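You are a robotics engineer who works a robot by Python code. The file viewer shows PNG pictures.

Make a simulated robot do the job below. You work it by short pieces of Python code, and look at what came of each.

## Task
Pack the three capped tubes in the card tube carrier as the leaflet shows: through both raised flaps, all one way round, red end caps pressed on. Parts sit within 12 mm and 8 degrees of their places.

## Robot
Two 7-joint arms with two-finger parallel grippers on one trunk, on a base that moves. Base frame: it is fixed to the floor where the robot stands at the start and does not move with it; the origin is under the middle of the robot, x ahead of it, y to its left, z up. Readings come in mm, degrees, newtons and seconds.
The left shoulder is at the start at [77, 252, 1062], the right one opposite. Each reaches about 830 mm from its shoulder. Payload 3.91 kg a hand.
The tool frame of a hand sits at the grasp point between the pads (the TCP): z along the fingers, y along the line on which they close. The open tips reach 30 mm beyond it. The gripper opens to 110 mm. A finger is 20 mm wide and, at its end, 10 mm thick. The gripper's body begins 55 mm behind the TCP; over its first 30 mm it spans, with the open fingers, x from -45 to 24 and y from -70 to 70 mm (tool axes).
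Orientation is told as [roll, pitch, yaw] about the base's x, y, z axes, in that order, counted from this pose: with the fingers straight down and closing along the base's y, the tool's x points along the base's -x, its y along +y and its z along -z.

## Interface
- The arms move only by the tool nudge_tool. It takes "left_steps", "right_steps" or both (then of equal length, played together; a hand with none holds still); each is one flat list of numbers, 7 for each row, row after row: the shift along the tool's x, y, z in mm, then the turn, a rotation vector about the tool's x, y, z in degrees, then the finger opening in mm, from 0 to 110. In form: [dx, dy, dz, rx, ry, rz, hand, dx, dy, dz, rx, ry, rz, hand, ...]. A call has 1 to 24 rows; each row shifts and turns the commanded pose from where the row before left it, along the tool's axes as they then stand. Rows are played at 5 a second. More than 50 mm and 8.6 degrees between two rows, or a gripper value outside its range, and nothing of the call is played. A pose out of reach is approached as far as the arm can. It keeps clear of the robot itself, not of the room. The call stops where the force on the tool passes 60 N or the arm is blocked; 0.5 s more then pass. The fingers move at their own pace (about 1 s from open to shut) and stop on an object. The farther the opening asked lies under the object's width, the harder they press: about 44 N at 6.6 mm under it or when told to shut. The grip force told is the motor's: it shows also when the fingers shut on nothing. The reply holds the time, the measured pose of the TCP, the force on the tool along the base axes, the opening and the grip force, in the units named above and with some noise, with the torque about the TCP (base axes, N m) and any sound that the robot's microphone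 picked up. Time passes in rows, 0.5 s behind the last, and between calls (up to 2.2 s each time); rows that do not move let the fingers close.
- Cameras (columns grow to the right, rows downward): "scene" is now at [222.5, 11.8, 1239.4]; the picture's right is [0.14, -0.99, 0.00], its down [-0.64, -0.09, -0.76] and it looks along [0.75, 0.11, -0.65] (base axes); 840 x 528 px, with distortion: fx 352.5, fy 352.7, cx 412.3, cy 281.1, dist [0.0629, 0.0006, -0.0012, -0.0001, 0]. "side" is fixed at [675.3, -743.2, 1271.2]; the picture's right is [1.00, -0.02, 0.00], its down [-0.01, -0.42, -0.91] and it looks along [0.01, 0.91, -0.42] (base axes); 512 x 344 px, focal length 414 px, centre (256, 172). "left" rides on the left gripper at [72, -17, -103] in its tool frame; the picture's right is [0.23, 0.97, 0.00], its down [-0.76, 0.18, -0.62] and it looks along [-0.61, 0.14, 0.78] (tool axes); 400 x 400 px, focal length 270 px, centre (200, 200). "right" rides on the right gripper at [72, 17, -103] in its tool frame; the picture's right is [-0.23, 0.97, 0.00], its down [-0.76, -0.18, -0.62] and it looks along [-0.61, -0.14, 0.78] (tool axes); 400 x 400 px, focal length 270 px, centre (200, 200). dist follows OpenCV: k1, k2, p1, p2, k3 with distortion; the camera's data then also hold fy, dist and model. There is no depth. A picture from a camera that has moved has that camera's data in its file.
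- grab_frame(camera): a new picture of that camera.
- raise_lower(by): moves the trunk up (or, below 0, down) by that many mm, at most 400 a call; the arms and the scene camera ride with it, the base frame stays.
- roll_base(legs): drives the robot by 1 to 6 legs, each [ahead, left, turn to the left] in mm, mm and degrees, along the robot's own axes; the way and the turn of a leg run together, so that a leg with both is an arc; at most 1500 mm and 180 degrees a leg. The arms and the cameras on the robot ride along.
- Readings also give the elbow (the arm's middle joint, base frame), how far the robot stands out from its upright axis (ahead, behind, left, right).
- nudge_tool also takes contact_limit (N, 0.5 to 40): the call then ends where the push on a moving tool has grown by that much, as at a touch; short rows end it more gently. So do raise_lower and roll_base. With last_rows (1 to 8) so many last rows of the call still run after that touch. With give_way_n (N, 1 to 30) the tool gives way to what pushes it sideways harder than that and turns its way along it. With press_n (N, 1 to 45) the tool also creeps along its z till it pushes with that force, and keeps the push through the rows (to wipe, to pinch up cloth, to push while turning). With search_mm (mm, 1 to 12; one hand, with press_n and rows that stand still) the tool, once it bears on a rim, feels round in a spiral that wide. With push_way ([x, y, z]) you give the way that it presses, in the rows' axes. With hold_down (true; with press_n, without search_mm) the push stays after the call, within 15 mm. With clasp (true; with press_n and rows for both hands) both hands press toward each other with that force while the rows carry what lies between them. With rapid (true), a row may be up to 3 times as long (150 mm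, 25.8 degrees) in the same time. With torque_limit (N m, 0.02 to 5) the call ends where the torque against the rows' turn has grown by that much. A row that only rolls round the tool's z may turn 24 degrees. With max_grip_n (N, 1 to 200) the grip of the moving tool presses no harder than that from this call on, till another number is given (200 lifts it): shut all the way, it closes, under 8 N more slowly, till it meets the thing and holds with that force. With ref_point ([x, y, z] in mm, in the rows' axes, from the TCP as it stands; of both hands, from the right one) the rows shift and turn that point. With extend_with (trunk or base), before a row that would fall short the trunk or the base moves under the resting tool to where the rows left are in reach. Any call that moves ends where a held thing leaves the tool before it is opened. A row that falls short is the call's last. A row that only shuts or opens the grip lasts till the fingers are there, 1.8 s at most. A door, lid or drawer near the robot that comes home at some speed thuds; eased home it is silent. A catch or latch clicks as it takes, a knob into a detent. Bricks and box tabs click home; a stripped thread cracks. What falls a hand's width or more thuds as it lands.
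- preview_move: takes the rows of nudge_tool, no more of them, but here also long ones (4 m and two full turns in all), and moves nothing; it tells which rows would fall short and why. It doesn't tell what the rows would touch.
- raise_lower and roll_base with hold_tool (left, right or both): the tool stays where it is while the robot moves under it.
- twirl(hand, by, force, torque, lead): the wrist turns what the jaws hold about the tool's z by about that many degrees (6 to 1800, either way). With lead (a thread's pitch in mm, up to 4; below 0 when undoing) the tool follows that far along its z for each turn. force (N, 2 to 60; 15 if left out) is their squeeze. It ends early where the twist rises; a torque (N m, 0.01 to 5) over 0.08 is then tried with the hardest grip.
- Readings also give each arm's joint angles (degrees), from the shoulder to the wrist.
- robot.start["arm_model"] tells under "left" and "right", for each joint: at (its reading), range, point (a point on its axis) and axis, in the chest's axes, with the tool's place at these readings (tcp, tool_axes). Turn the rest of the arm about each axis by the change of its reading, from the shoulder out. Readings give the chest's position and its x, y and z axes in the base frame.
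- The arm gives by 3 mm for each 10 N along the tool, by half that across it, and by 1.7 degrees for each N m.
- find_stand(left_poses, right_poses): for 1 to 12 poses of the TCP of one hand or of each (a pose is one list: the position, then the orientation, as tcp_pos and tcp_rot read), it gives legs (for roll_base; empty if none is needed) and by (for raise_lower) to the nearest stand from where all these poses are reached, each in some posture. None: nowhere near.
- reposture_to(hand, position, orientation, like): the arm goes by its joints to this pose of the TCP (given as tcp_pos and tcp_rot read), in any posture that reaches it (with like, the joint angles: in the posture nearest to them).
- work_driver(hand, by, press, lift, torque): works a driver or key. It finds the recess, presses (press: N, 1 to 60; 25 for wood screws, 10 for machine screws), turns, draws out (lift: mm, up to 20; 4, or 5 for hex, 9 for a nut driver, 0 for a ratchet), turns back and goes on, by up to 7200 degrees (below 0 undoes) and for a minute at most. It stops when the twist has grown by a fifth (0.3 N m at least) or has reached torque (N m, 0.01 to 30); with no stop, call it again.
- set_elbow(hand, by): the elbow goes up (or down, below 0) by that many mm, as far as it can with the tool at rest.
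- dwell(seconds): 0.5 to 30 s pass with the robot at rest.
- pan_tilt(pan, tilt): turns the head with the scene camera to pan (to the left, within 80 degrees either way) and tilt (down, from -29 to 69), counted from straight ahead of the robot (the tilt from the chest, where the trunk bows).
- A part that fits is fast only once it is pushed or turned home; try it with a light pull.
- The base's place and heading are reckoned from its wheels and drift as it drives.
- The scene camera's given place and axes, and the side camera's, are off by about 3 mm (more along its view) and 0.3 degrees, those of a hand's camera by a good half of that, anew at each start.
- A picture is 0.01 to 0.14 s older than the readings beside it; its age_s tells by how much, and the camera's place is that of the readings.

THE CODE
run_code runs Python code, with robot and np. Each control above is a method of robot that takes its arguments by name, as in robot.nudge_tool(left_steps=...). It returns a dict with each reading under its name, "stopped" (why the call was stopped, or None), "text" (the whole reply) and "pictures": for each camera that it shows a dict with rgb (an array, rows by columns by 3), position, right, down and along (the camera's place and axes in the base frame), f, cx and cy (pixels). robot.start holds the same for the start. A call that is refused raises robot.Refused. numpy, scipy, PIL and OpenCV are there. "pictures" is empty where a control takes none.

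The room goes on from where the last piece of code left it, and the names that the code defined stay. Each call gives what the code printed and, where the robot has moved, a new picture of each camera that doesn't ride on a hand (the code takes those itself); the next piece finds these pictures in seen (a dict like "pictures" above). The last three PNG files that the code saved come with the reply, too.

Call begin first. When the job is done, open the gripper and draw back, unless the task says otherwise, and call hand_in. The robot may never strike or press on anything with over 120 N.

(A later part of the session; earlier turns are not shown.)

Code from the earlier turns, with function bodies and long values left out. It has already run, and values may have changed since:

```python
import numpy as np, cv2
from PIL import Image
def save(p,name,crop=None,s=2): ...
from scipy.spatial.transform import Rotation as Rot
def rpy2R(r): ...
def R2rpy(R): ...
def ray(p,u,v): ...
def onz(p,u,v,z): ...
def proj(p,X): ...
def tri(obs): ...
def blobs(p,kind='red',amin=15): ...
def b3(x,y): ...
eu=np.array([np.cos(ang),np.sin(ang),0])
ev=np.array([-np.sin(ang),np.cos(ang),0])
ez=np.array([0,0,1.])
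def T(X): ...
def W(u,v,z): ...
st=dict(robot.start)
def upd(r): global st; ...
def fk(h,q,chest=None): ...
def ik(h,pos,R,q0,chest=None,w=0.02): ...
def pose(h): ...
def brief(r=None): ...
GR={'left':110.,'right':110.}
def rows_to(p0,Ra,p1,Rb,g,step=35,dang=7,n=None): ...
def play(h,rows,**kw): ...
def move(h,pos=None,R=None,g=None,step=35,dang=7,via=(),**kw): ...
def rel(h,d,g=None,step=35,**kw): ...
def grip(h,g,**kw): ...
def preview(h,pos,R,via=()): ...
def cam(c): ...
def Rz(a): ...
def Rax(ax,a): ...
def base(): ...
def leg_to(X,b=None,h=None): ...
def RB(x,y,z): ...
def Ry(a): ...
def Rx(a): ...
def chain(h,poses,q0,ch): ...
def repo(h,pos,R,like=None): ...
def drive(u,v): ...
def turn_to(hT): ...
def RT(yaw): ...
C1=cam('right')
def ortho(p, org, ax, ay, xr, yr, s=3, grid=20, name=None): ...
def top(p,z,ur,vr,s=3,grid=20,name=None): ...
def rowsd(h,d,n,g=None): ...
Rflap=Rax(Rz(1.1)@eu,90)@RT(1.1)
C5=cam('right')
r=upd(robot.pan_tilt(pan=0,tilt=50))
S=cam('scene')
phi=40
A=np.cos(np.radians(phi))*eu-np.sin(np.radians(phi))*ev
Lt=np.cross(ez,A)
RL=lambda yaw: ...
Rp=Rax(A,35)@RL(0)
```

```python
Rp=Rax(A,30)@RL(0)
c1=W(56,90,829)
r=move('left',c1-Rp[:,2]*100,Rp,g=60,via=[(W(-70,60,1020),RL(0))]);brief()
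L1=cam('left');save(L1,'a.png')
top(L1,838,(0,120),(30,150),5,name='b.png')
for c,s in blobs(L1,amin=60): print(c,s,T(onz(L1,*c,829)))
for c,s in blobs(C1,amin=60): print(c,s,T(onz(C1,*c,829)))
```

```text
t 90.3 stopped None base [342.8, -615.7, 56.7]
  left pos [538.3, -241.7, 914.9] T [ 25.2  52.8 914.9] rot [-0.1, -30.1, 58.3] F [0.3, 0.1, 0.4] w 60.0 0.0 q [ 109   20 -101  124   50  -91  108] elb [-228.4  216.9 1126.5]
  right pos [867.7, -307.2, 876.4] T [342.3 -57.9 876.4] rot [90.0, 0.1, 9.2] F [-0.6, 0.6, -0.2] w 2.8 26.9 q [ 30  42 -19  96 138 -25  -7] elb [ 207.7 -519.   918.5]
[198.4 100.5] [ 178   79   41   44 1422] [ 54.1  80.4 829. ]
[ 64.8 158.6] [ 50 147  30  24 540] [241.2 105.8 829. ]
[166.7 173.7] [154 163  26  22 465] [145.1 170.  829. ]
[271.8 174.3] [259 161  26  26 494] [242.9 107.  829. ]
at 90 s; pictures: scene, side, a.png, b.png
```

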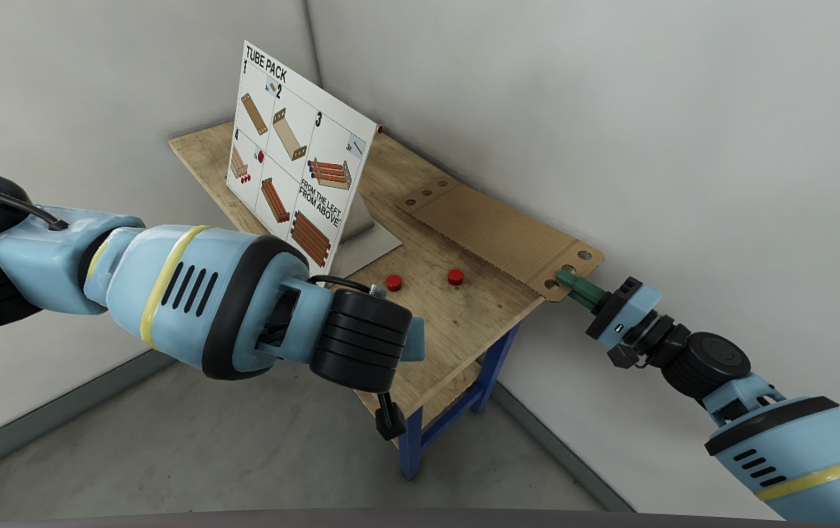

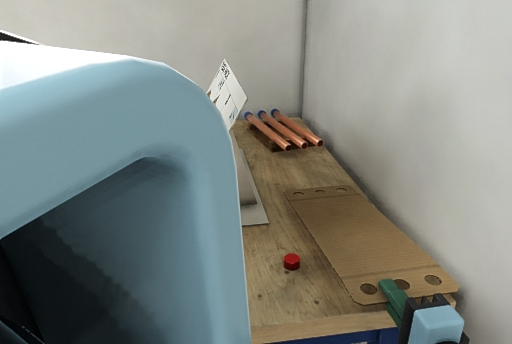

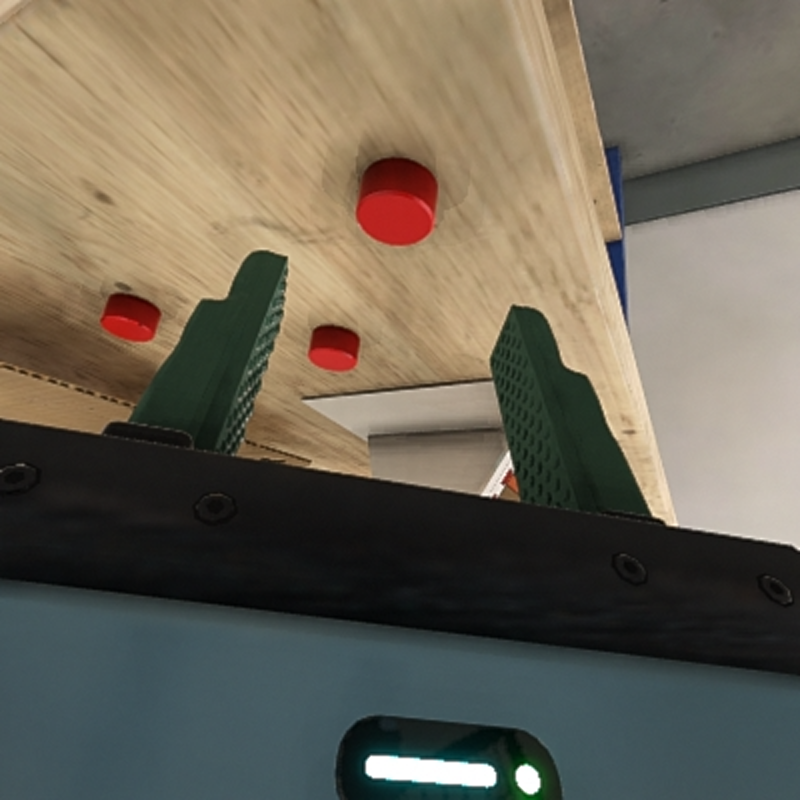

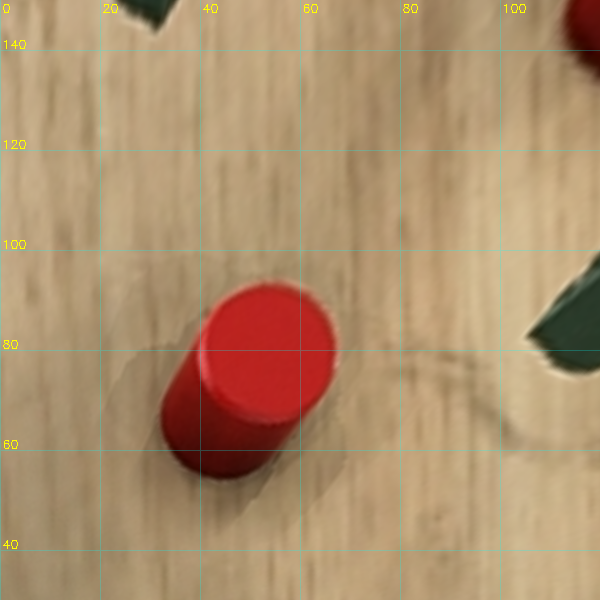

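```python
tp=W(54,80,854.5)-11*Lt
r=move('left',tp+[0,0,25],Rp,g=46)
r=move('left',tp,Rp,step=5,contact_limit=3);brief()
r=grip('left',0,max_grip_n=15);brief()
r=rel('left',[0,0,40],step=15);brief()
L2=cam('left');save(L2,'a.png')
```

```text
t 92.6 stopped None base [342.8, -615.7, 56.7]
  left pos [556.1, -218.0, 857.1] T [ 46.1  73.8 857.1] rot [0.0, -30.0, 58.3] F [-0.4, -0.4, 0.0] w 46.1 0.0 q [ 104   19 -106  115   43  -84  105] elb [-227.7  211.  1094.3]
  right pos [867.7, -307.2, 876.3] T [342.3 -57.9 876.3] rot [90.0, 0.1, 9.2] F [0.0, -0.3, 0.6] w 2.8 26.7 q [ 30  42 -19  95 138 -26  -7] elb [ 201.4 -515.   916.4]
t 94.1 stopped None base [342.8, -615.7, 56.7]
  left pos [556.2, -217.9, 857.1] T [ 46.2  73.9 857.1] rot [-0.1, -29.7, 58.3] F [0.1, 0.2, 0.3] w 28.3 12.8 q [ 103   20 -105  115   43  -84  105] elb [-227.7  211.  1094.3]
  right pos [867.6, -307.2, 876.2] T [342.2 -57.9 876.2] rot [90.0, 0.2, 9.2] F [0.6, -0.7, 0.1] w 2.8 26.2 q [ 30  42 -19  95 138 -26  -7] elb [ 201.4 -515.   916.4]
t 95.2 stopped None base [342.8, -615.7, 56.7]
  left pos [556.1, -219.2, 898.1] T [ 45.9  72.6 898.1] rot [-0.1, -29.7, 58.3] F [0.1, 1.0, 0.8] w 28.2 12.6 q [ 108   20 -102  118   48  -87  104] elb [-228.7  214.4 1120.3]
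  right pos [867.5, -307.2, 876.2] T [342.1 -57.8 876.2] rot [90.0, 0.2, 9.2] F [0.2, -0.1, 0.3] w 2.8 26.6 q [ 30  42 -19  95 138 -26  -7] elb [ 201.4 -515.   916.4]
at 95 s; pictures: scene, side, a.png
```

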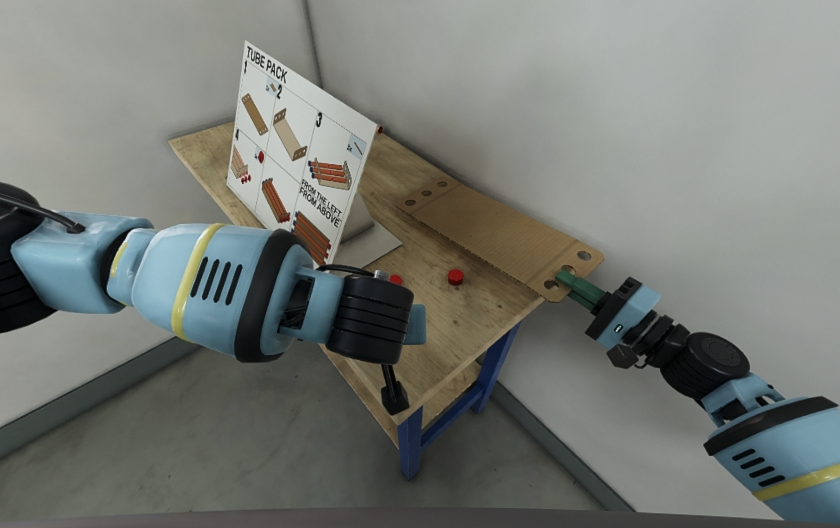

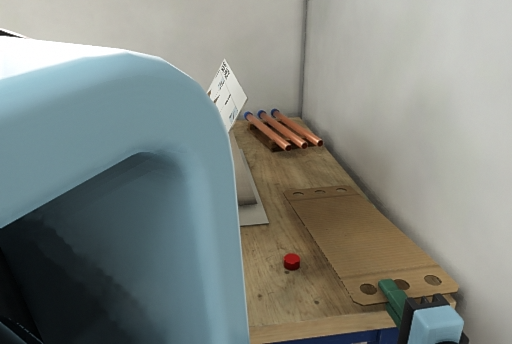

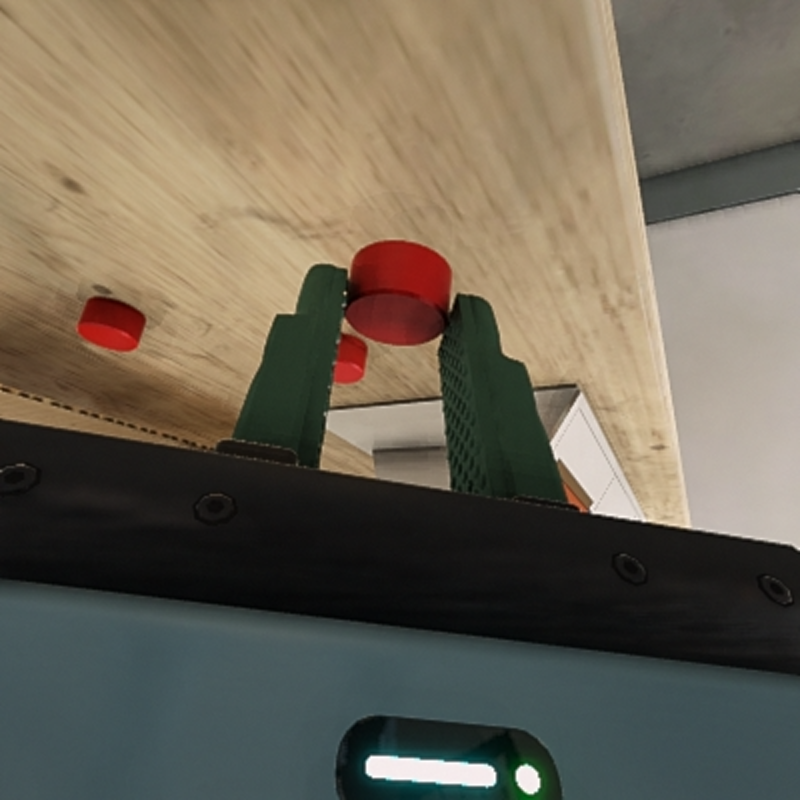

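```python
tp=W(199,148,857.1)-11*Lt
r=move('left',tp+[0,0,25],Rp);brief()
r=move('left',tp+[0,0,-4],Rp,step=3,contact_limit=2);brief()
r=grip('left',44);
r=rel('left',-Rp[:,2]*60+[0,0,10]);
L2=cam('left');save(L2,'a.png')
for c,s in blobs(L2,amin=60): print(c,s,T(onz(L2,*c,829)))
r=move('left',W(-170,170,1000),RL(0),via=[(W(30,60,980),Rp)]);brief()
```

```text
t 96.6 stopped None base [342.8, -615.7, 56.7]
  left pos [691.0, -133.9, 880.6] T [191.4 138.3 880.6] rot [0.1, -29.9, 58.2] F [0.8, -0.4, -0.2] w 28.2 12.5 q [106   5 -99  77  54 -73  83] elb [-150.9  164.6 1109.7]
  right pos [867.7, -307.2, 876.3] T [342.3 -57.9 876.3] rot [90.0, 0.1, 9.2] F [0.6, 0.8, -0.9] w 2.8 26.7 q [ 30  42 -19  95 138 -25  -7] elb [ 204.2 -518.5  913. ]
STOP stopped in row 10 (left hand): the force on the tool changed by as much as was asked; the commanded pose now lies on the row's line, as far along as the tool got
t 99.2 stopped stopped in row 10 (left hand): the force on the tool changed by as much as was asked; the commanded pose now lies on the row's line, as far along as the tool got base [342.8, -615.7, 56.7]
  left pos [692.7, -132.5, 858.0] T [193.3 139.5 858. ] rot [0.1, -30.1, 57.8] F [-1.0, 1.0, 0.1] w 28.0 11.7 q [ 104    4 -101   75   52  -70   83] elb [-153.   156.7 1098. ]
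  right pos [867.5, -307.2, 876.1] T [342.1 -57.8 876.1] rot [90.0, 0.2, 9.2] F [0.6, 0.3, -0.4] w 2.8 26.6 q [ 30  42 -19  95 138 -26  -7] elb [ 202.2 -516.2  917.2]
[118.4  73. ] [  95   49   47   49 1737] [242.8 106.8 829. ]
[198.2  96. ] [ 178   75   40   43 1413] [201.6 146.4 829. ]
[282.3  99.4] [ 261   77   43   45 1559] [147.3 171.6 829. ]
t 103.6 stopped None base [342.7, -615.7, 56.7]
  left pos [330.5, -155.2, 998.5] T [-168.5  167.4  998.5] rot [-0.2, 0.0, 58.2] F [-0.3, 0.8, -1.1] w 44.0 0.1 q [115  63 -87 130  93 -93  68] elb [-470.1  237.6 1172.6]
  right pos [867.5, -307.2, 876.1] T [342.1 -57.8 876.1] rot [90.0, 0.2, 9.2] F [-0.2, 0.4, 0.2] w 2.8 26.8 q [ 29  42 -18  94 138 -26  -8] elb [ 205.3 -518.7  916.1]
at 104 s; pictures: scene, side, a.png
```

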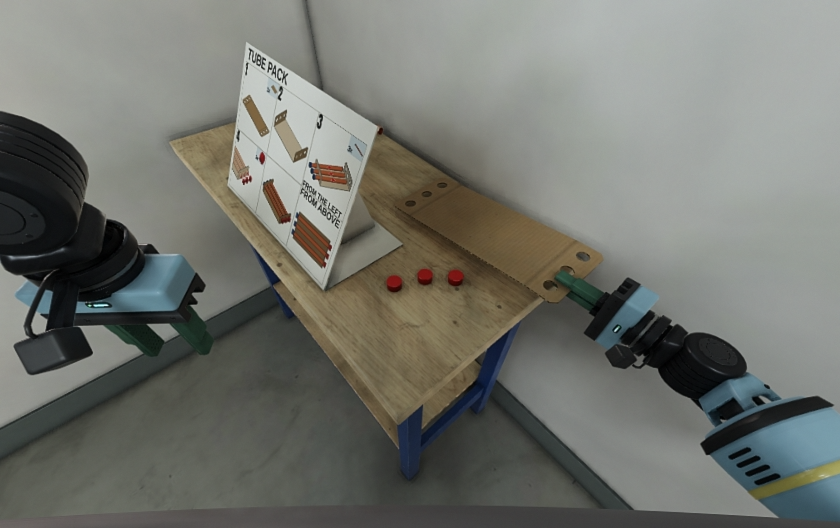

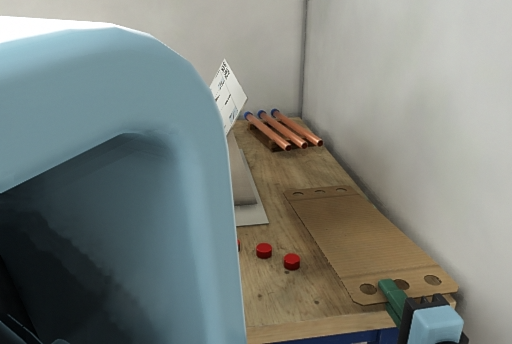

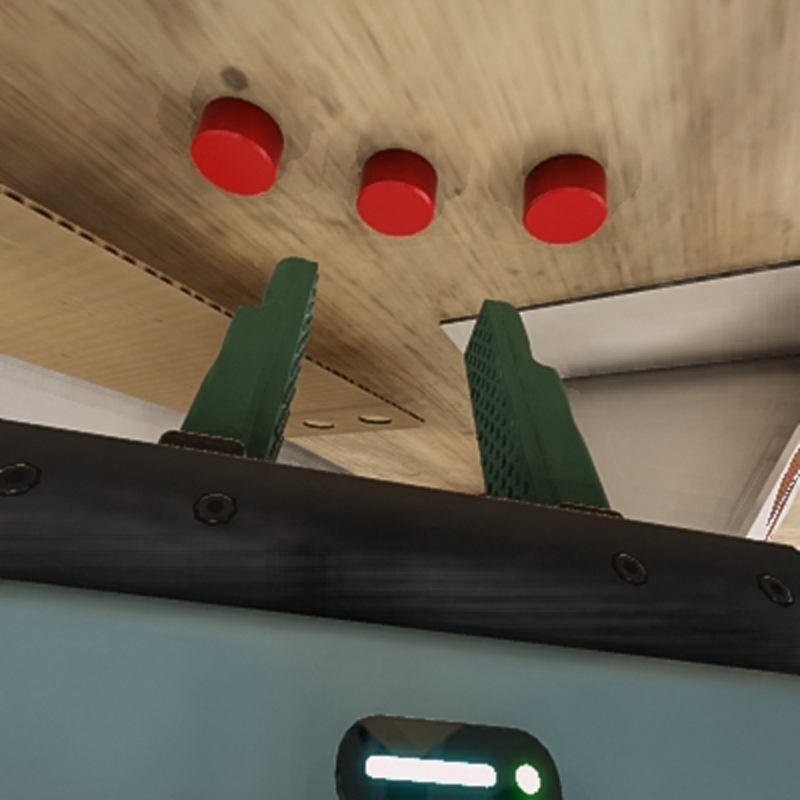

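```python
CC=W(90,62,0)
def LY(a,l,z): return CC+a*A+l*Lt+z*ez
def toL(X): X=np.array(X,float)-CC; return np.array([X@A,X@Lt,X[2]])
Rfr=Rax(Lt,90)@RL(0); print(Rfr[:,2]@A)
via=[(W(342,-190,886),Rflap),(W(235,-195,886),Rfr)]
print(preview('right',LY(198,-25,880),Rfr,via=via))
r=move('right',*via[0],step=20);brief()
r=move('right',*via[1],step=20,dang=4);brief()
```

```text
-0.9999999999999998
every row is in reach
t 105.5 stopped None base [342.8, -615.7, 56.7]
  left pos [330.7, -155.2, 998.7] T [-168.4  167.4  998.7] rot [0.0, 0.0, 58.2] F [0.2, -0.1, -0.3] w 44.0 0.1 q [118  63 -89 130  94 -92  69] elb [-468.4  240.  1176. ]
  right pos [886.4, -437.6, 886.6] T [ 342.6 -189.6  886.6] rot [90.0, 0.1, 9.2] F [0.3, -0.4, -1.7] w 2.8 26.7 q [  4  44   8 104 140 -38  -7] elb [ 148.2 -612.5  934.6]
t 108.5 stopped None base [342.8, -615.6, 56.7]
  left pos [330.8, -155.1, 998.8] T [-168.2  167.5  998.8] rot [0.0, 0.0, 58.2] F [-0.3, -0.3, 1.0] w 44.0 0.1 q [118  63 -89 130  94 -92  69] elb [-468.4  240.  1176. ]
  right pos [781.2, -459.2, 884.3] T [ 235.5 -196.3  884.3] rot [89.6, 0.0, 57.8] F [-0.1, -0.5, -0.5] w 2.8 26.2 q [ 21  50 -11  95 140 -80  -8] elb [ 207.2 -569.6  947.8]
at 109 s; pictures: scene, side
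```

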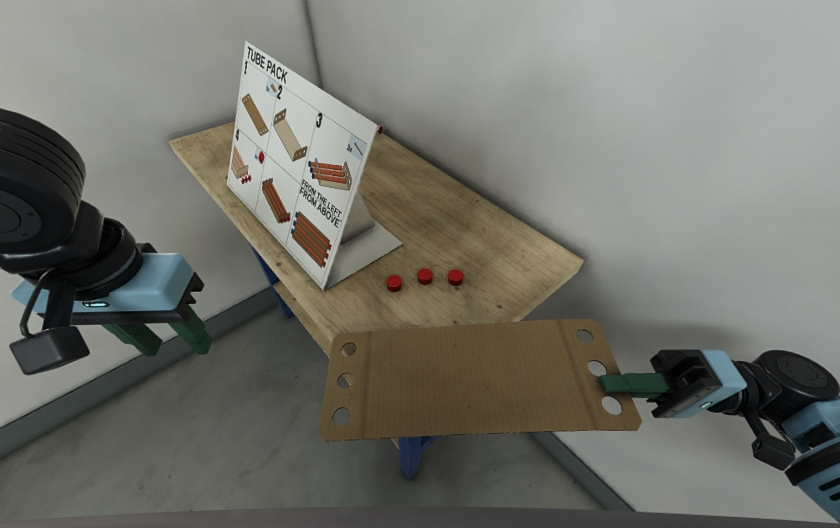

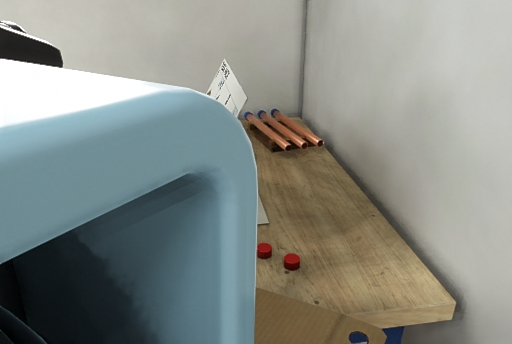

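```python
r=move('right',LY(198,-25,870),Rfr,step=20);brief()
r=move('right',LY(198,-25,823),Rfr,step=5,contact_limit=3);brief();print(toL(pose('right')[0]))
S=cam('scene')
def topL(p,z,ar,lr,s=3,grid=20,name=None): return ortho(p,LY(0,0,z),A,Lt,ar,lr,s,grid,name)
topL(S,823.5,(-260,280),(-140,200),2,name='b.png');save(cam('right'),'a.png')
```

```text
t 110.2 stopped None base [342.8, -615.6, 56.7]
  left pos [330.8, -155.2, 998.8] T [-168.3  167.4  998.8] rot [0.0, -0.1, 58.2] F [0.7, 0.3, 0.3] w 44.0 0.1 q [118  63 -89 130  94 -92  69] elb [-468.4  240.  1176. ]
  right pos [754.8, -347.0, 869.6] T [224.9 -81.6 869.6] rot [90.1, -0.1, 57.8] F [-1.0, 0.1, -0.8] w 2.8 26.3 q [ 39  37 -22  85 130 -77  -3] elb [ 215.  -470.4  909.3]
t 112.5 stopped None base [342.8, -615.6, 56.7]
  left pos [330.7, -155.2, 998.8] T [-168.4  167.4  998.8] rot [0.0, -0.1, 58.2] F [0.4, -0.3, -0.7] w 44.0 0.1 q [118  63 -89 130  94 -92  69] elb [-468.4  240.  1176. ]
  right pos [756.2, -351.4, 822.7] T [225.7 -86.1 822.7] rot [90.2, 0.0, 58.3] F [0.5, -0.8, -0.9] w 2.8 27.2 q [ 39  34 -23  76 129 -81 -10] elb [ 205.3 -456.2  899.3]
[199.2 -26.2 822.7]
at 113 s; pictures: scene, side, b.png, a.png
```

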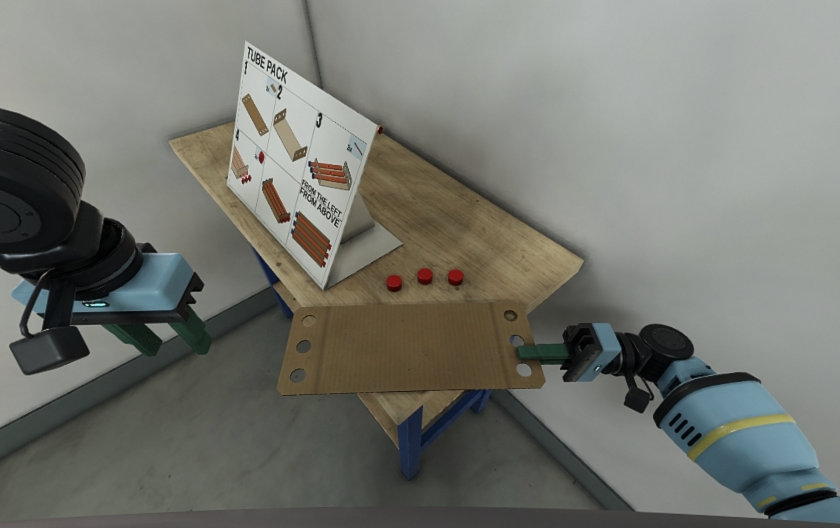

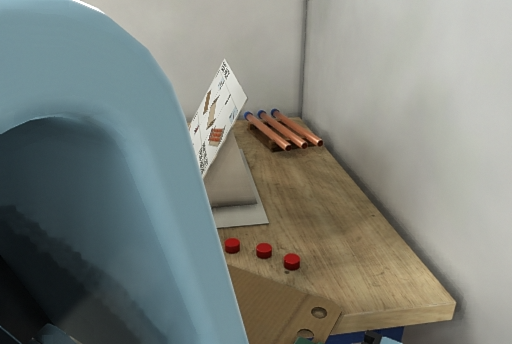

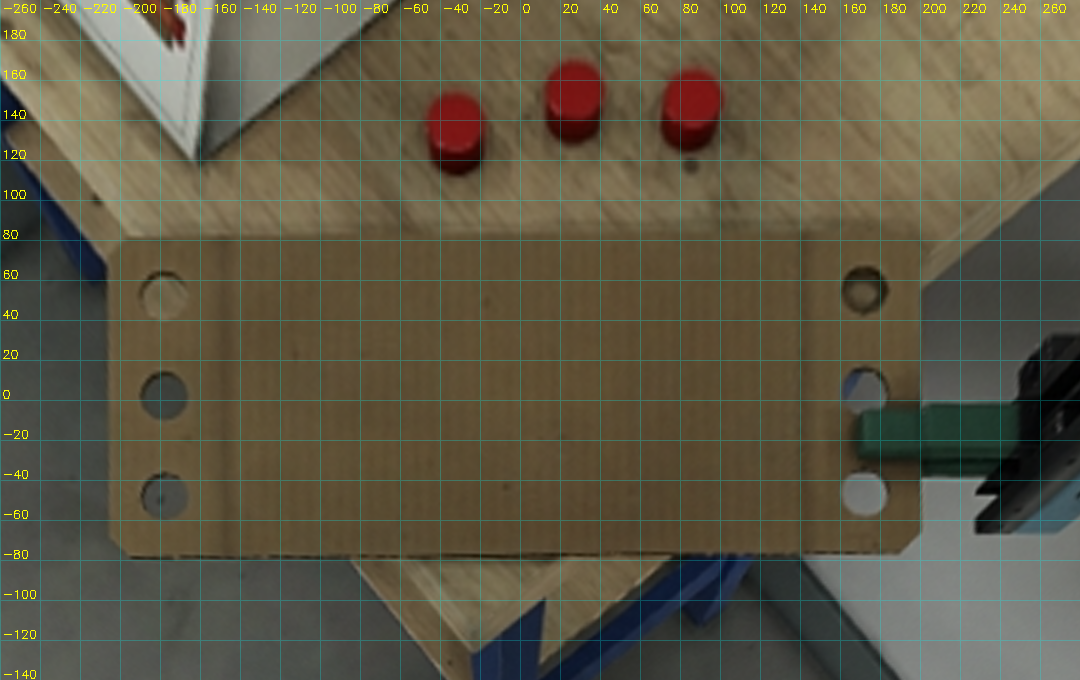

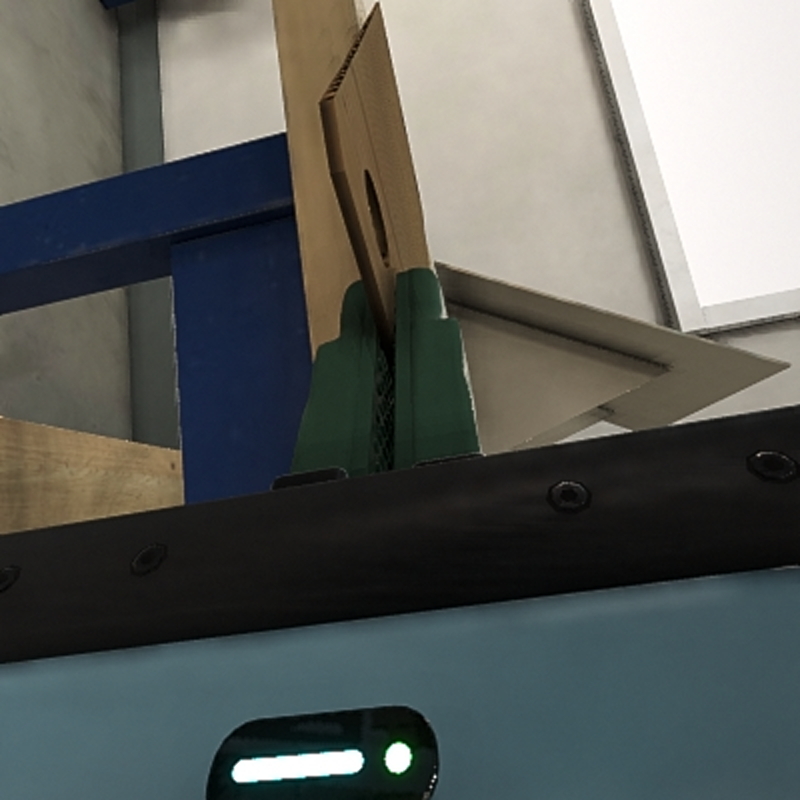

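```python
def arc_rows(h,piv,axis,angle,dang=5,g=None):
    p,R=pose(h);n=int(np.ceil(abs(angle)/dang));rows=[];D=Rax(axis,angle/n)
    for i in range(n):
        p1=piv+D@(p-piv);R1=D@R
        rows+=rows_to(p,R,p1,R1,GR[h] if g is None else g,n=1);p,R=p1,R1
    return rows
def ft(h,n=1.0):
    r=upd(robot.dwell(seconds=n));F=np.array(r[h+'_wrist_force']);M=np.array(r[h+'_ft_torque'])
    print('F(A,L,z)',np.array([F@A,F@Lt,F[2]]),'M',[round(float(x),3) for x in (M@A,M@Lt,M[2])],'pos',toL(r[h+'_tcp_pos']),'w',r[h+'_grip_width'])
    return F,M
r=rel('right',[0,0,1.5])
pivR=LY(143,-26,824)
r=play('right',arc_rows('right',pivR,Lt,-20));ft('right')
r=play('right',arc_rows('right',pivR,Lt,-25));ft('right');brief()
save(cam('right'),'a.png');save(cam('scene'),'b.png',(250,230,650,430),3)
```

```text
F(A,L,z) [ 0.1  0.3 -0.6] M [0.04, 0.143, 0.03] pos [194.1 -26.8 843.7] w 2.8
F(A,L,z) [-0.   0.6  0.3] M [0.02, 0.119, 0.01] pos [182.5 -26.5 865.7] w 2.8
t 117.7 stopped None base [342.8, -615.7, 56.7]
  left pos [330.6, -155.1, 998.8] T [-168.4  167.5  998.8] rot [0.0, -0.1, 58.2] F [0.1, -0.4, 1.0] w 44.0 0.1 q [118  63 -89 130  94 -92  69] elb [-468.4  240.  1176. ]
  right pos [741.9, -342.8, 865.7] T [212.7 -75.6 865.7] rot [45.3, 0.1, 58.1] F [0.3, 0.5, 0.3] w 2.8 26.7 q [ 55  48 -40 106  93 -71  33] elb [ 278.7 -466.6  971.5]
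at 118 s; pictures: scene, side, a.png, b.png
```

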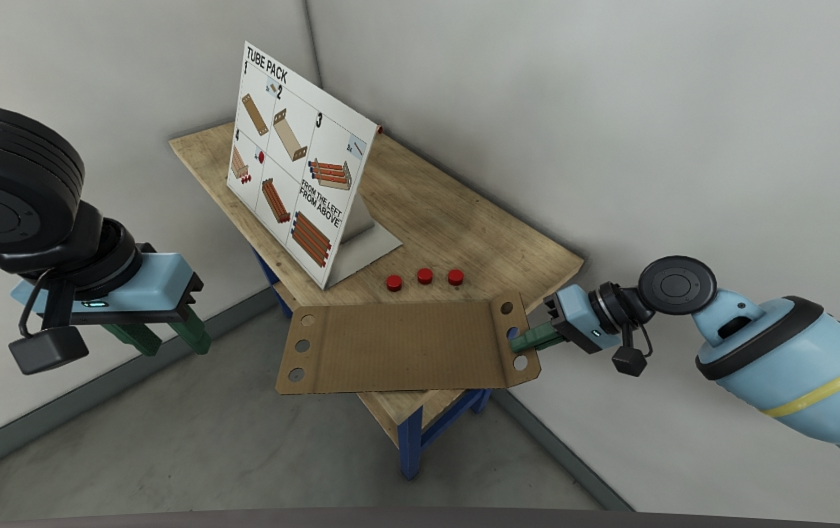

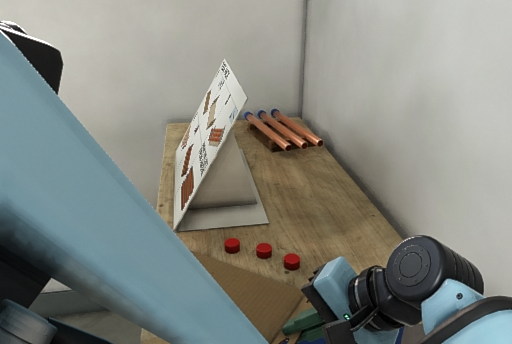

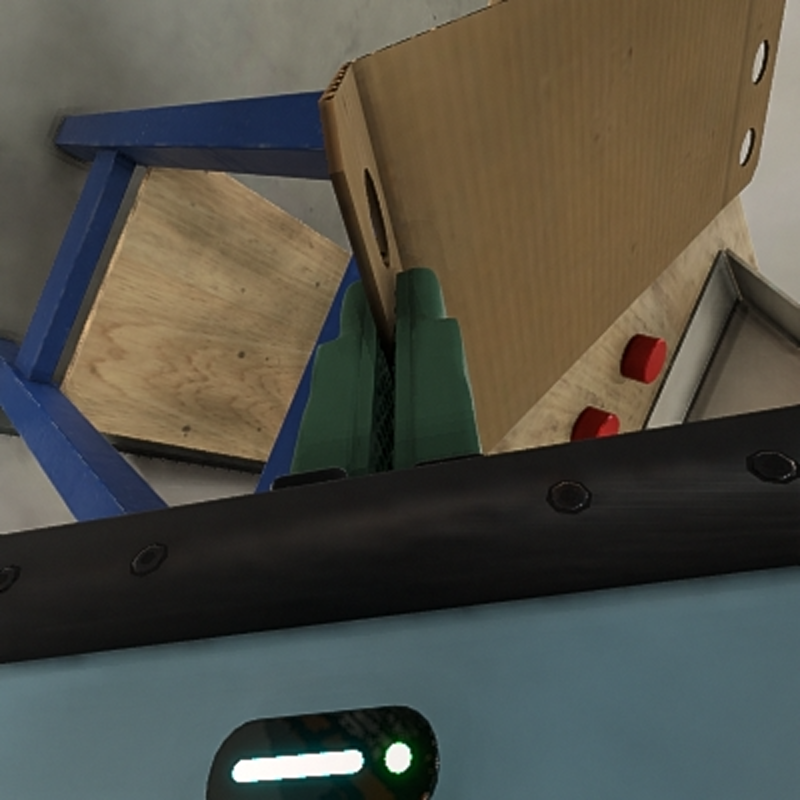

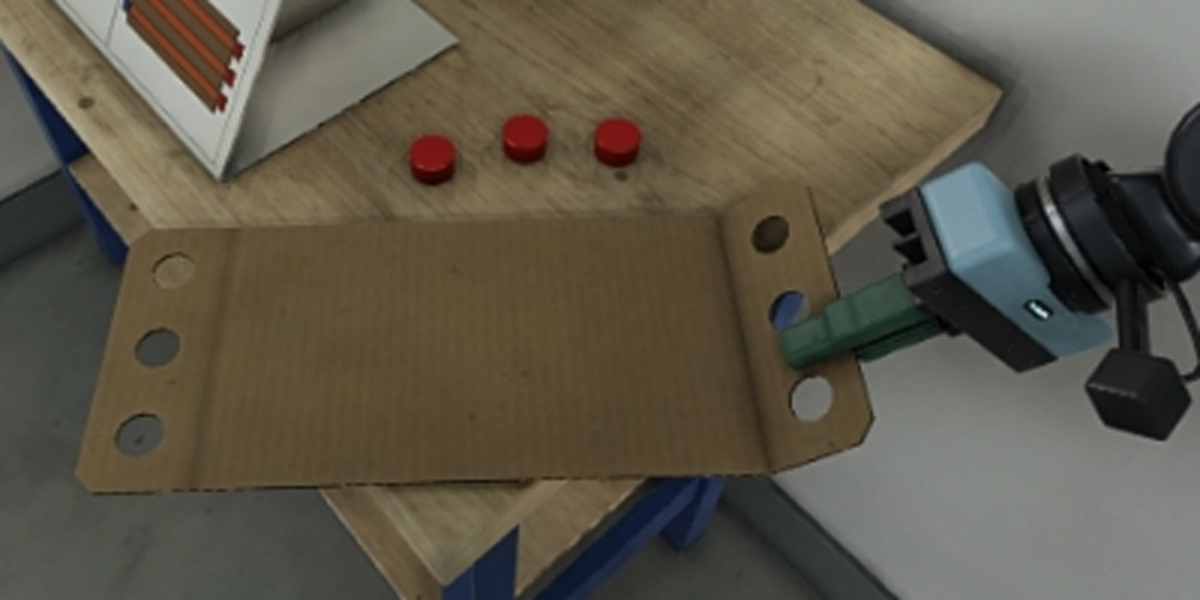

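```python
r=play('right',arc_rows('right',pivR,Lt,-50));ft('right');brief()
Ca=cam('right');save(Ca,'a.png')
r=grip('right',40);r=upd(robot.dwell(seconds=2))
Cb=cam('right');save(Cb,'b.png');save(cam('scene'),'c.png',(250,230,650,430),3)
```

```text
F(A,L,z) [0.3 0.3 0.6] M [0.054, 0.046, -0.01] pos [136.1 -26.4 877.7] w 2.8
t 121.1 stopped None base [342.8, -615.7, 56.7]
  left pos [330.6, -155.1, 998.8] T [-168.4  167.5  998.8] rot [0.0, -0.1, 58.2] F [-0.1, 0.2, -0.1] w 44.0 0.2 q [117  63 -89 130  94 -92  69] elb [-469.9  236.3 1176.1]
  right pos [702.6, -318.1, 877.7] T [177.3 -45.7 877.7] rot [-4.8, 0.1, 57.9] F [0.4, 0.1, 0.6] w 2.8 26.5 q [  84   31  -70  108   65 -105   69] elb [ 290.  -313.4 1025.7]
at 124 s; pictures: scene, side, a.png, b.png, c.png
```

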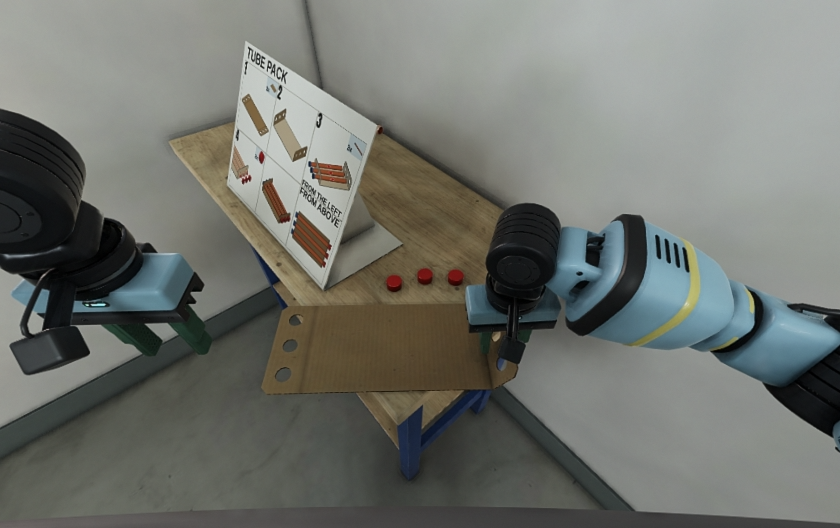

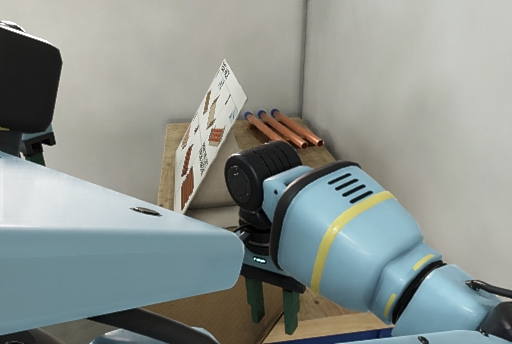

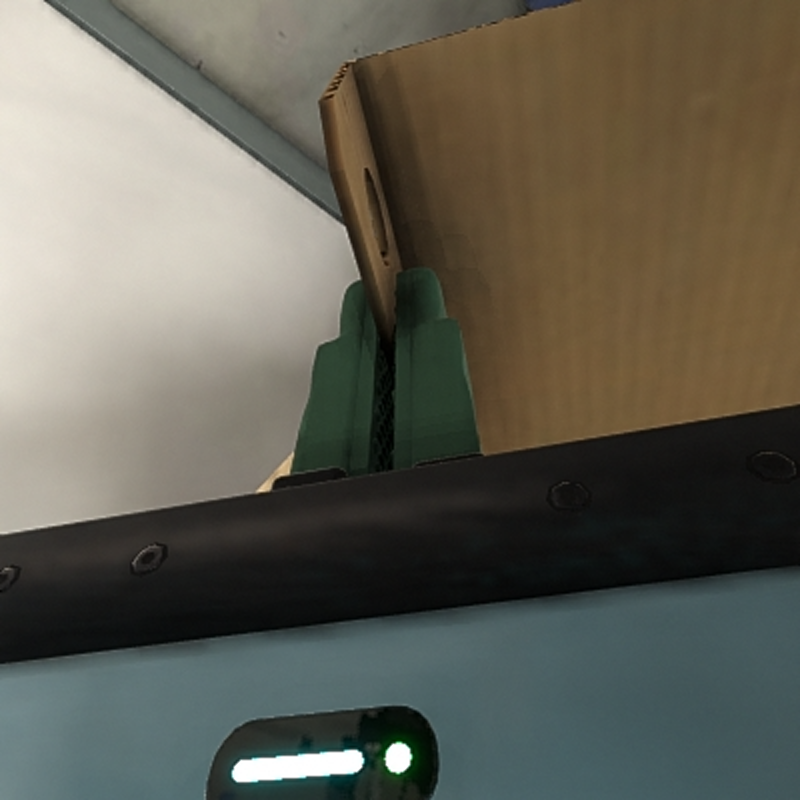

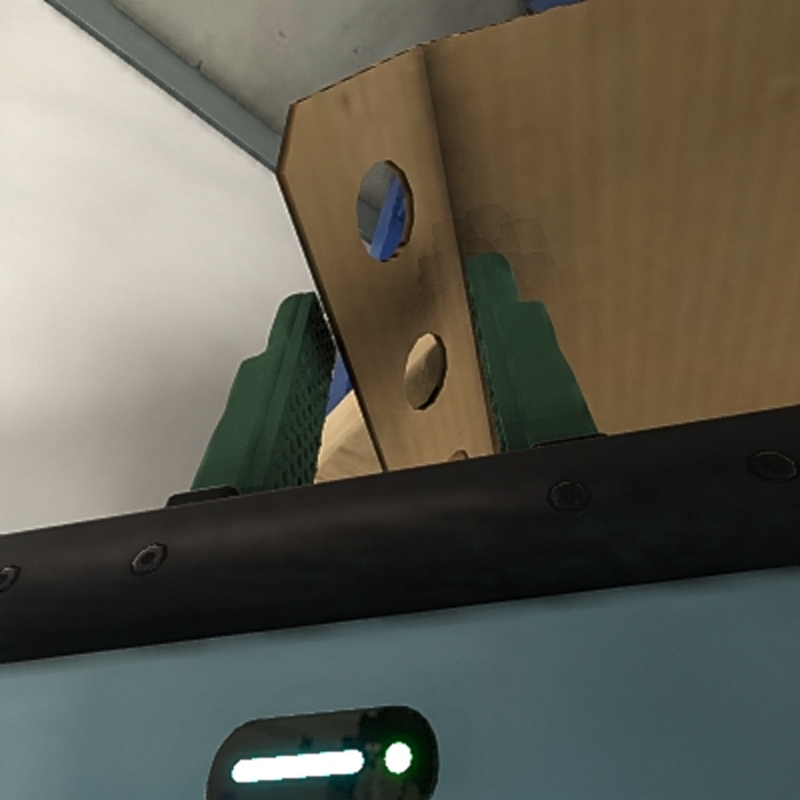

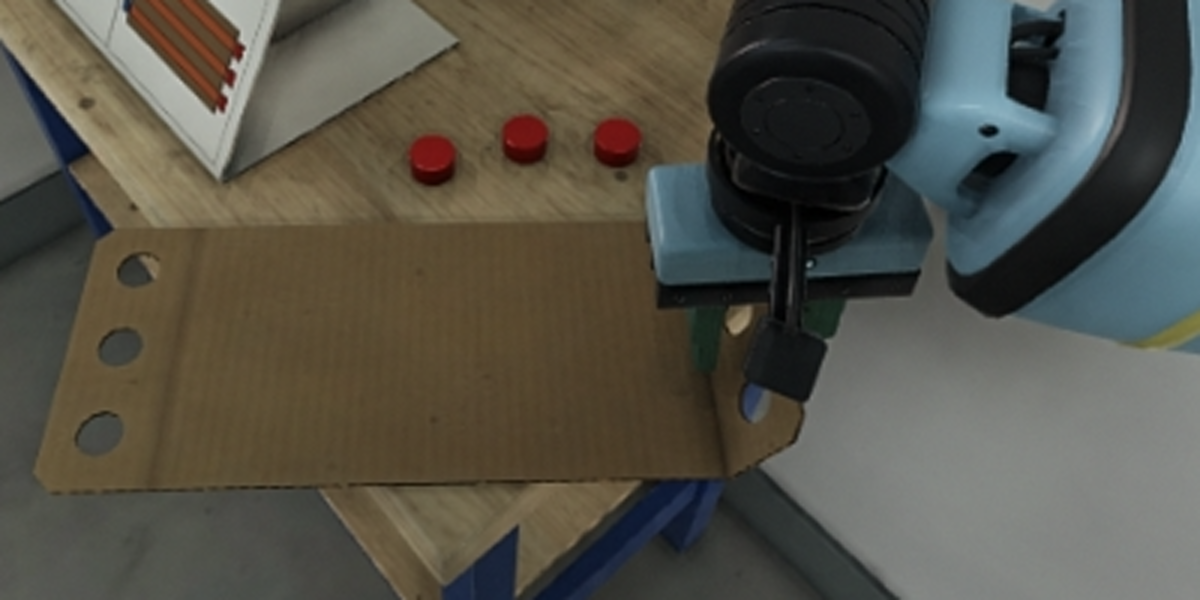

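```python
def sideL(p,l,ar,zr,s=5,grid=10,name=None): return ortho(p,LY(0,l,0),A,ez,ar,zr,s,grid,name)
topL(Cb,823.5,(40,200),(-100,60),4,10,name='c.png')
a=sideL(Ca,-81,(90,190),(800,900));b=sideL(Cb,-81,(90,190),(800,900));Image.fromarray(np.hstack([a,b])).save('a.png')
r=grip('right',70);r=upd(robot.dwell(seconds=5))
Cc=cam('right');sideL(Cc,-81,(90,190),(800,900),name='b.png');
```

```text
at 130 s; pictures: scene, side, c.png, a.png, b.png
```

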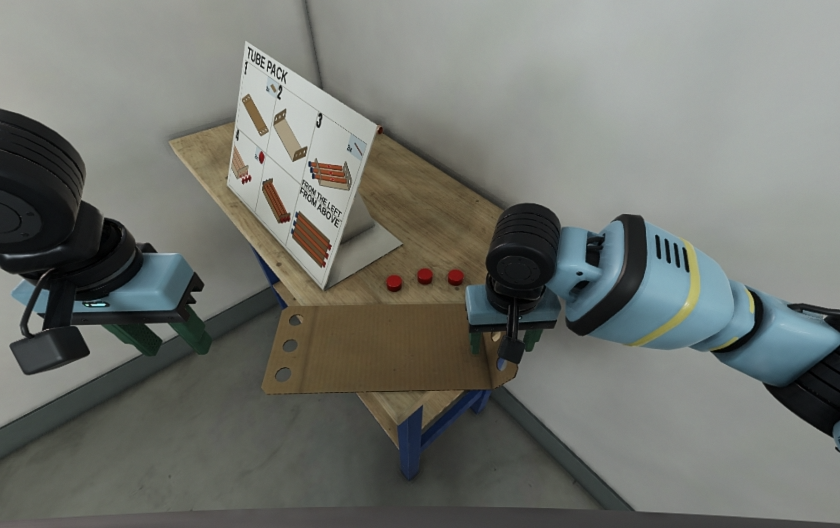

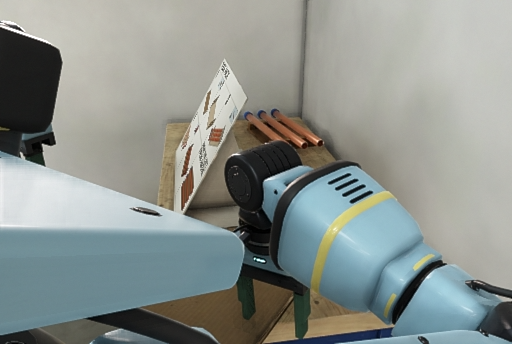

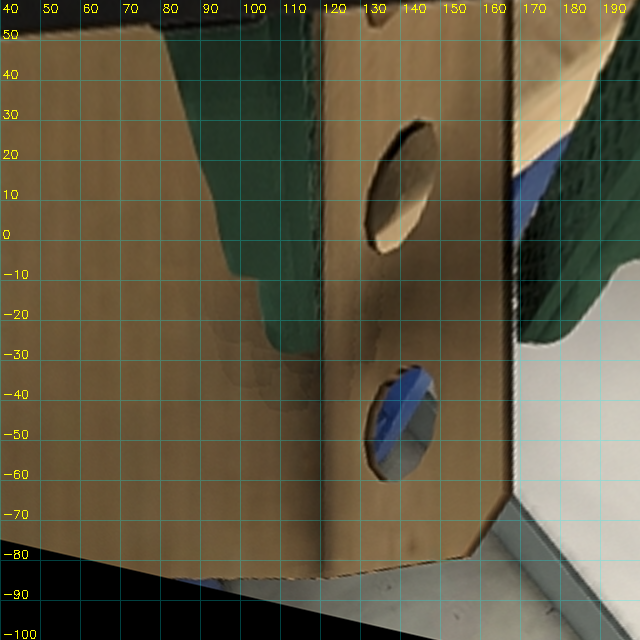

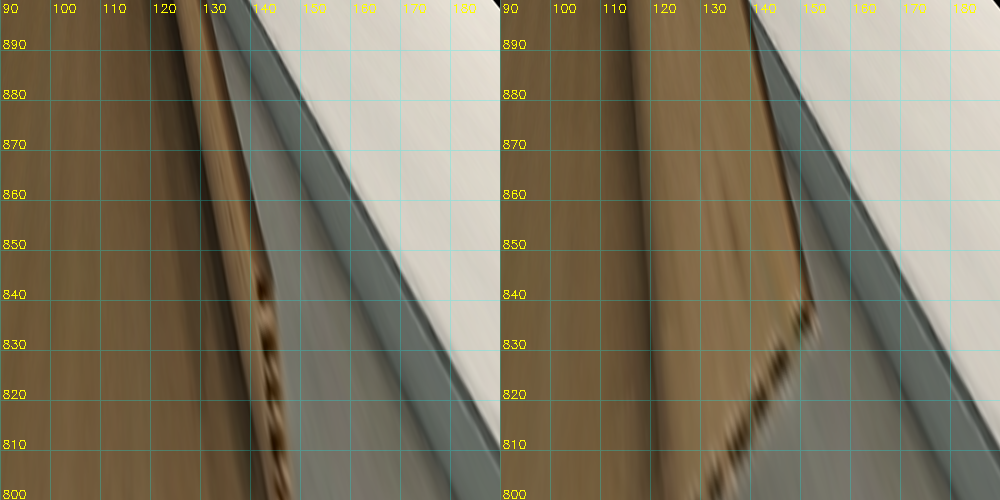

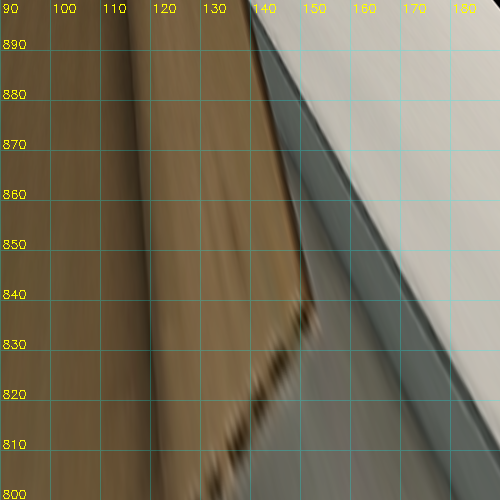

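```python
def flap_pose(a_cr,l,theta,side,d=55,zc=822.3):
    # side +1 right flap, -1 left flap
    th=np.radians(theta)
    return LY(a_cr+side*d*np.cos(th),l,zc+d*np.sin(th)),Rax(Lt,side*(90-theta))@RL(0)
p,R=flap_pose(121.5,-29,60,1)
r=move('right',p,R,g=50,step=5,dang=5);print(toL(pose('right')[0]),toL(p))
save(cam('right'),'a.png')
for th in (125,135,142):
    print(th,preview('right',*flap_pose(135,-29,th,1),via=[flap_pose(135,-29,t,1) for t in range(70,th,10)]))
q=np.array(st['right_joint angles'])
for th in (70,90,110,125,135,142):
    q,e=ik('right',*flap_pose(135,-29,th,1),q);print(th,q.round(),round(e,1),T(fk('right',q)[2][3]))
```

```text
[151.9 -29.3 872.6] [149.  -29.  869.9]
125 every row is in reach
135 every row is in reach
142 every row is in reach
70 [ 75.  44. -60. 112.  75. -83.  58.] 0.0 [ 303.8 -400.2 1013.3]
90 [  83.   34.  -70.  110.   67. -100.   69.] 0.0 [ 296.4 -327.5 1024.1]
110 [  92.   22.  -83.  102.   65. -112.   76.] 0.0 [ 275.3 -254.3 1049.3]
125 [ 103.   11. -101.   93.   74. -112.   82.] 0.0 [ 248.4 -195.6 1096.5]
135 [ 108.    3. -112.   86.   80. -112.   84.] 0.0 [ 216.1 -160.  1116.9]
142 [ 110.   -3. -120.   80.   85. -112.   84.] 0.0 [ 188.1 -138.  1125.1]
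at 131 s; pictures: scene, side, a.png
```

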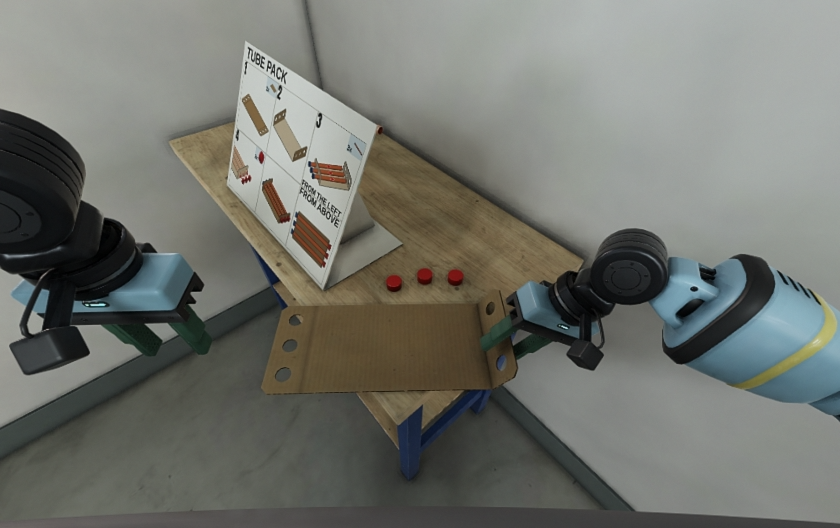

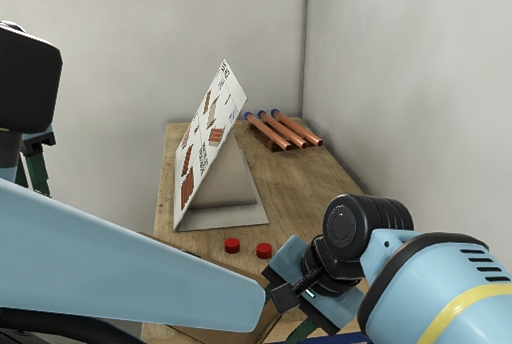

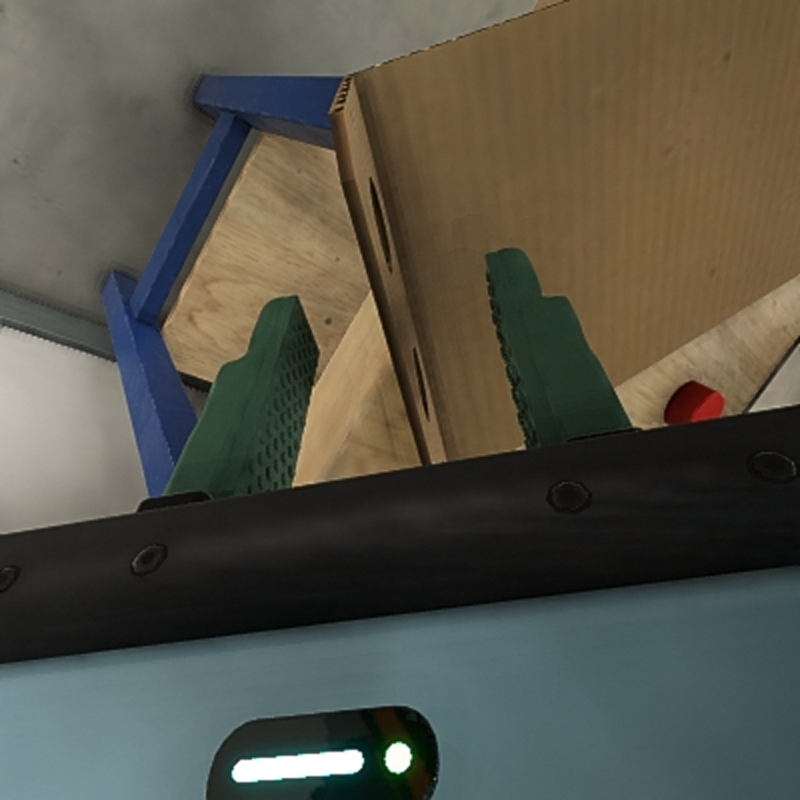

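```python
def settle(h,p,R,tol=0.7,n=3,**kw):
    for i in range(n):
        p0,R0_=pose(h)
        if np.linalg.norm(p-p0)<tol and np.degrees(Rot.from_matrix(R@R0_.T).magnitude())<0.25: break
        rows=rows_to(p0,R0_,p,R,GR[h],step=10,dang=3)+[[0,0,0,0,0,0,GR[h]]]
        r=play(h,rows,**kw)
        if r['stopped']: break
    return np.linalg.norm(p-pose(h)[0])
print(settle('right',p,R))
r=grip('right',0,max_grip_n=25);ft('right')
def fold(h,side,a_cr,l,th0,th1,zc=823.5,d=55,a1=None,dang=5):
    n=int(np.ceil(abs(th1-th0)/dang));p0,Ra=pose(h);rows=[]
    a1=a_cr if a1 is None else a1
    for i in range(1,n+1):
        p1,Rb=flap_pose(a_cr+(a1-a_cr)*i/n,l,th0+(th1-th0)*i/n,side,d,zc);rows+=rows_to(p0,Ra,p1,Rb,GR[h],n=1);p0,Ra=p1,Rb
    r=play(h,rows);print('err',toL(pose(h)[0])-toL(p0));return r
fold('right',1,121.5,-29,60,100,a1=142);ft('right')
fold('right',1,142,-29,100,128);ft('right',2);brief()
save(cam('right'),'a.png');save(cam('scene'),'c.png',(250,230,650,430),3)
fold('right',1,142,-29,128,90);ft('right')
r=grip('right',40);r=upd(robot.dwell(seconds=2))
Cb=cam('right');save(Cb,'b.png')
```

```text
0.7832004167096996
F(A,L,z) [1.3 0.2 0.2] M [-0.043, 0.032, 0.01] pos [148.1 -29.1 870.6] w 2.8
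err [ 1.3 -0.5 -0.2]
F(A,L,z) [-0.1  0.2  0.3] M [-0.017, 0.084, -0.03] pos [134.1 -29.5 877.8] w 2.8
err [-0.4 -0.2 -1.8]
F(A,L,z) [0.1 0.9 0.5] M [0.014, 0.091, -0.01] pos [107.4 -29.7 865.1] w 2.8
t 143.3 stopped None base [342.8, -615.7, 56.7]
  left pos [330.6, -155.1, 998.8] T [-168.4  167.5  998.8] rot [0.0, -0.1, 58.2] F [-0.5, -0.1, 0.4] w 44.0 0.0 q [117  63 -89 130  94 -92  69] elb [-470.4  235.8 1178.3]
  right pos [676.5, -305.7, 865.1] T [153.1 -29.8 865.1] rot [-38.0, 0.1, 58.0] F [0.6, 0.7, 0.5] w 2.8 26.8 q [ 110    8 -111   92   81 -107   84] elb [ 242.2 -181.  1130.3]
err [-1.2 -0.1  0.7]
F(A,L,z) [ 0.7  1.1 -0.4] M [-0.003, -0.014, -0.02] pos [140.7 -29.1 879. ] w 2.8
at 149 s; pictures: scene, side, a.png, c.png, b.png
```

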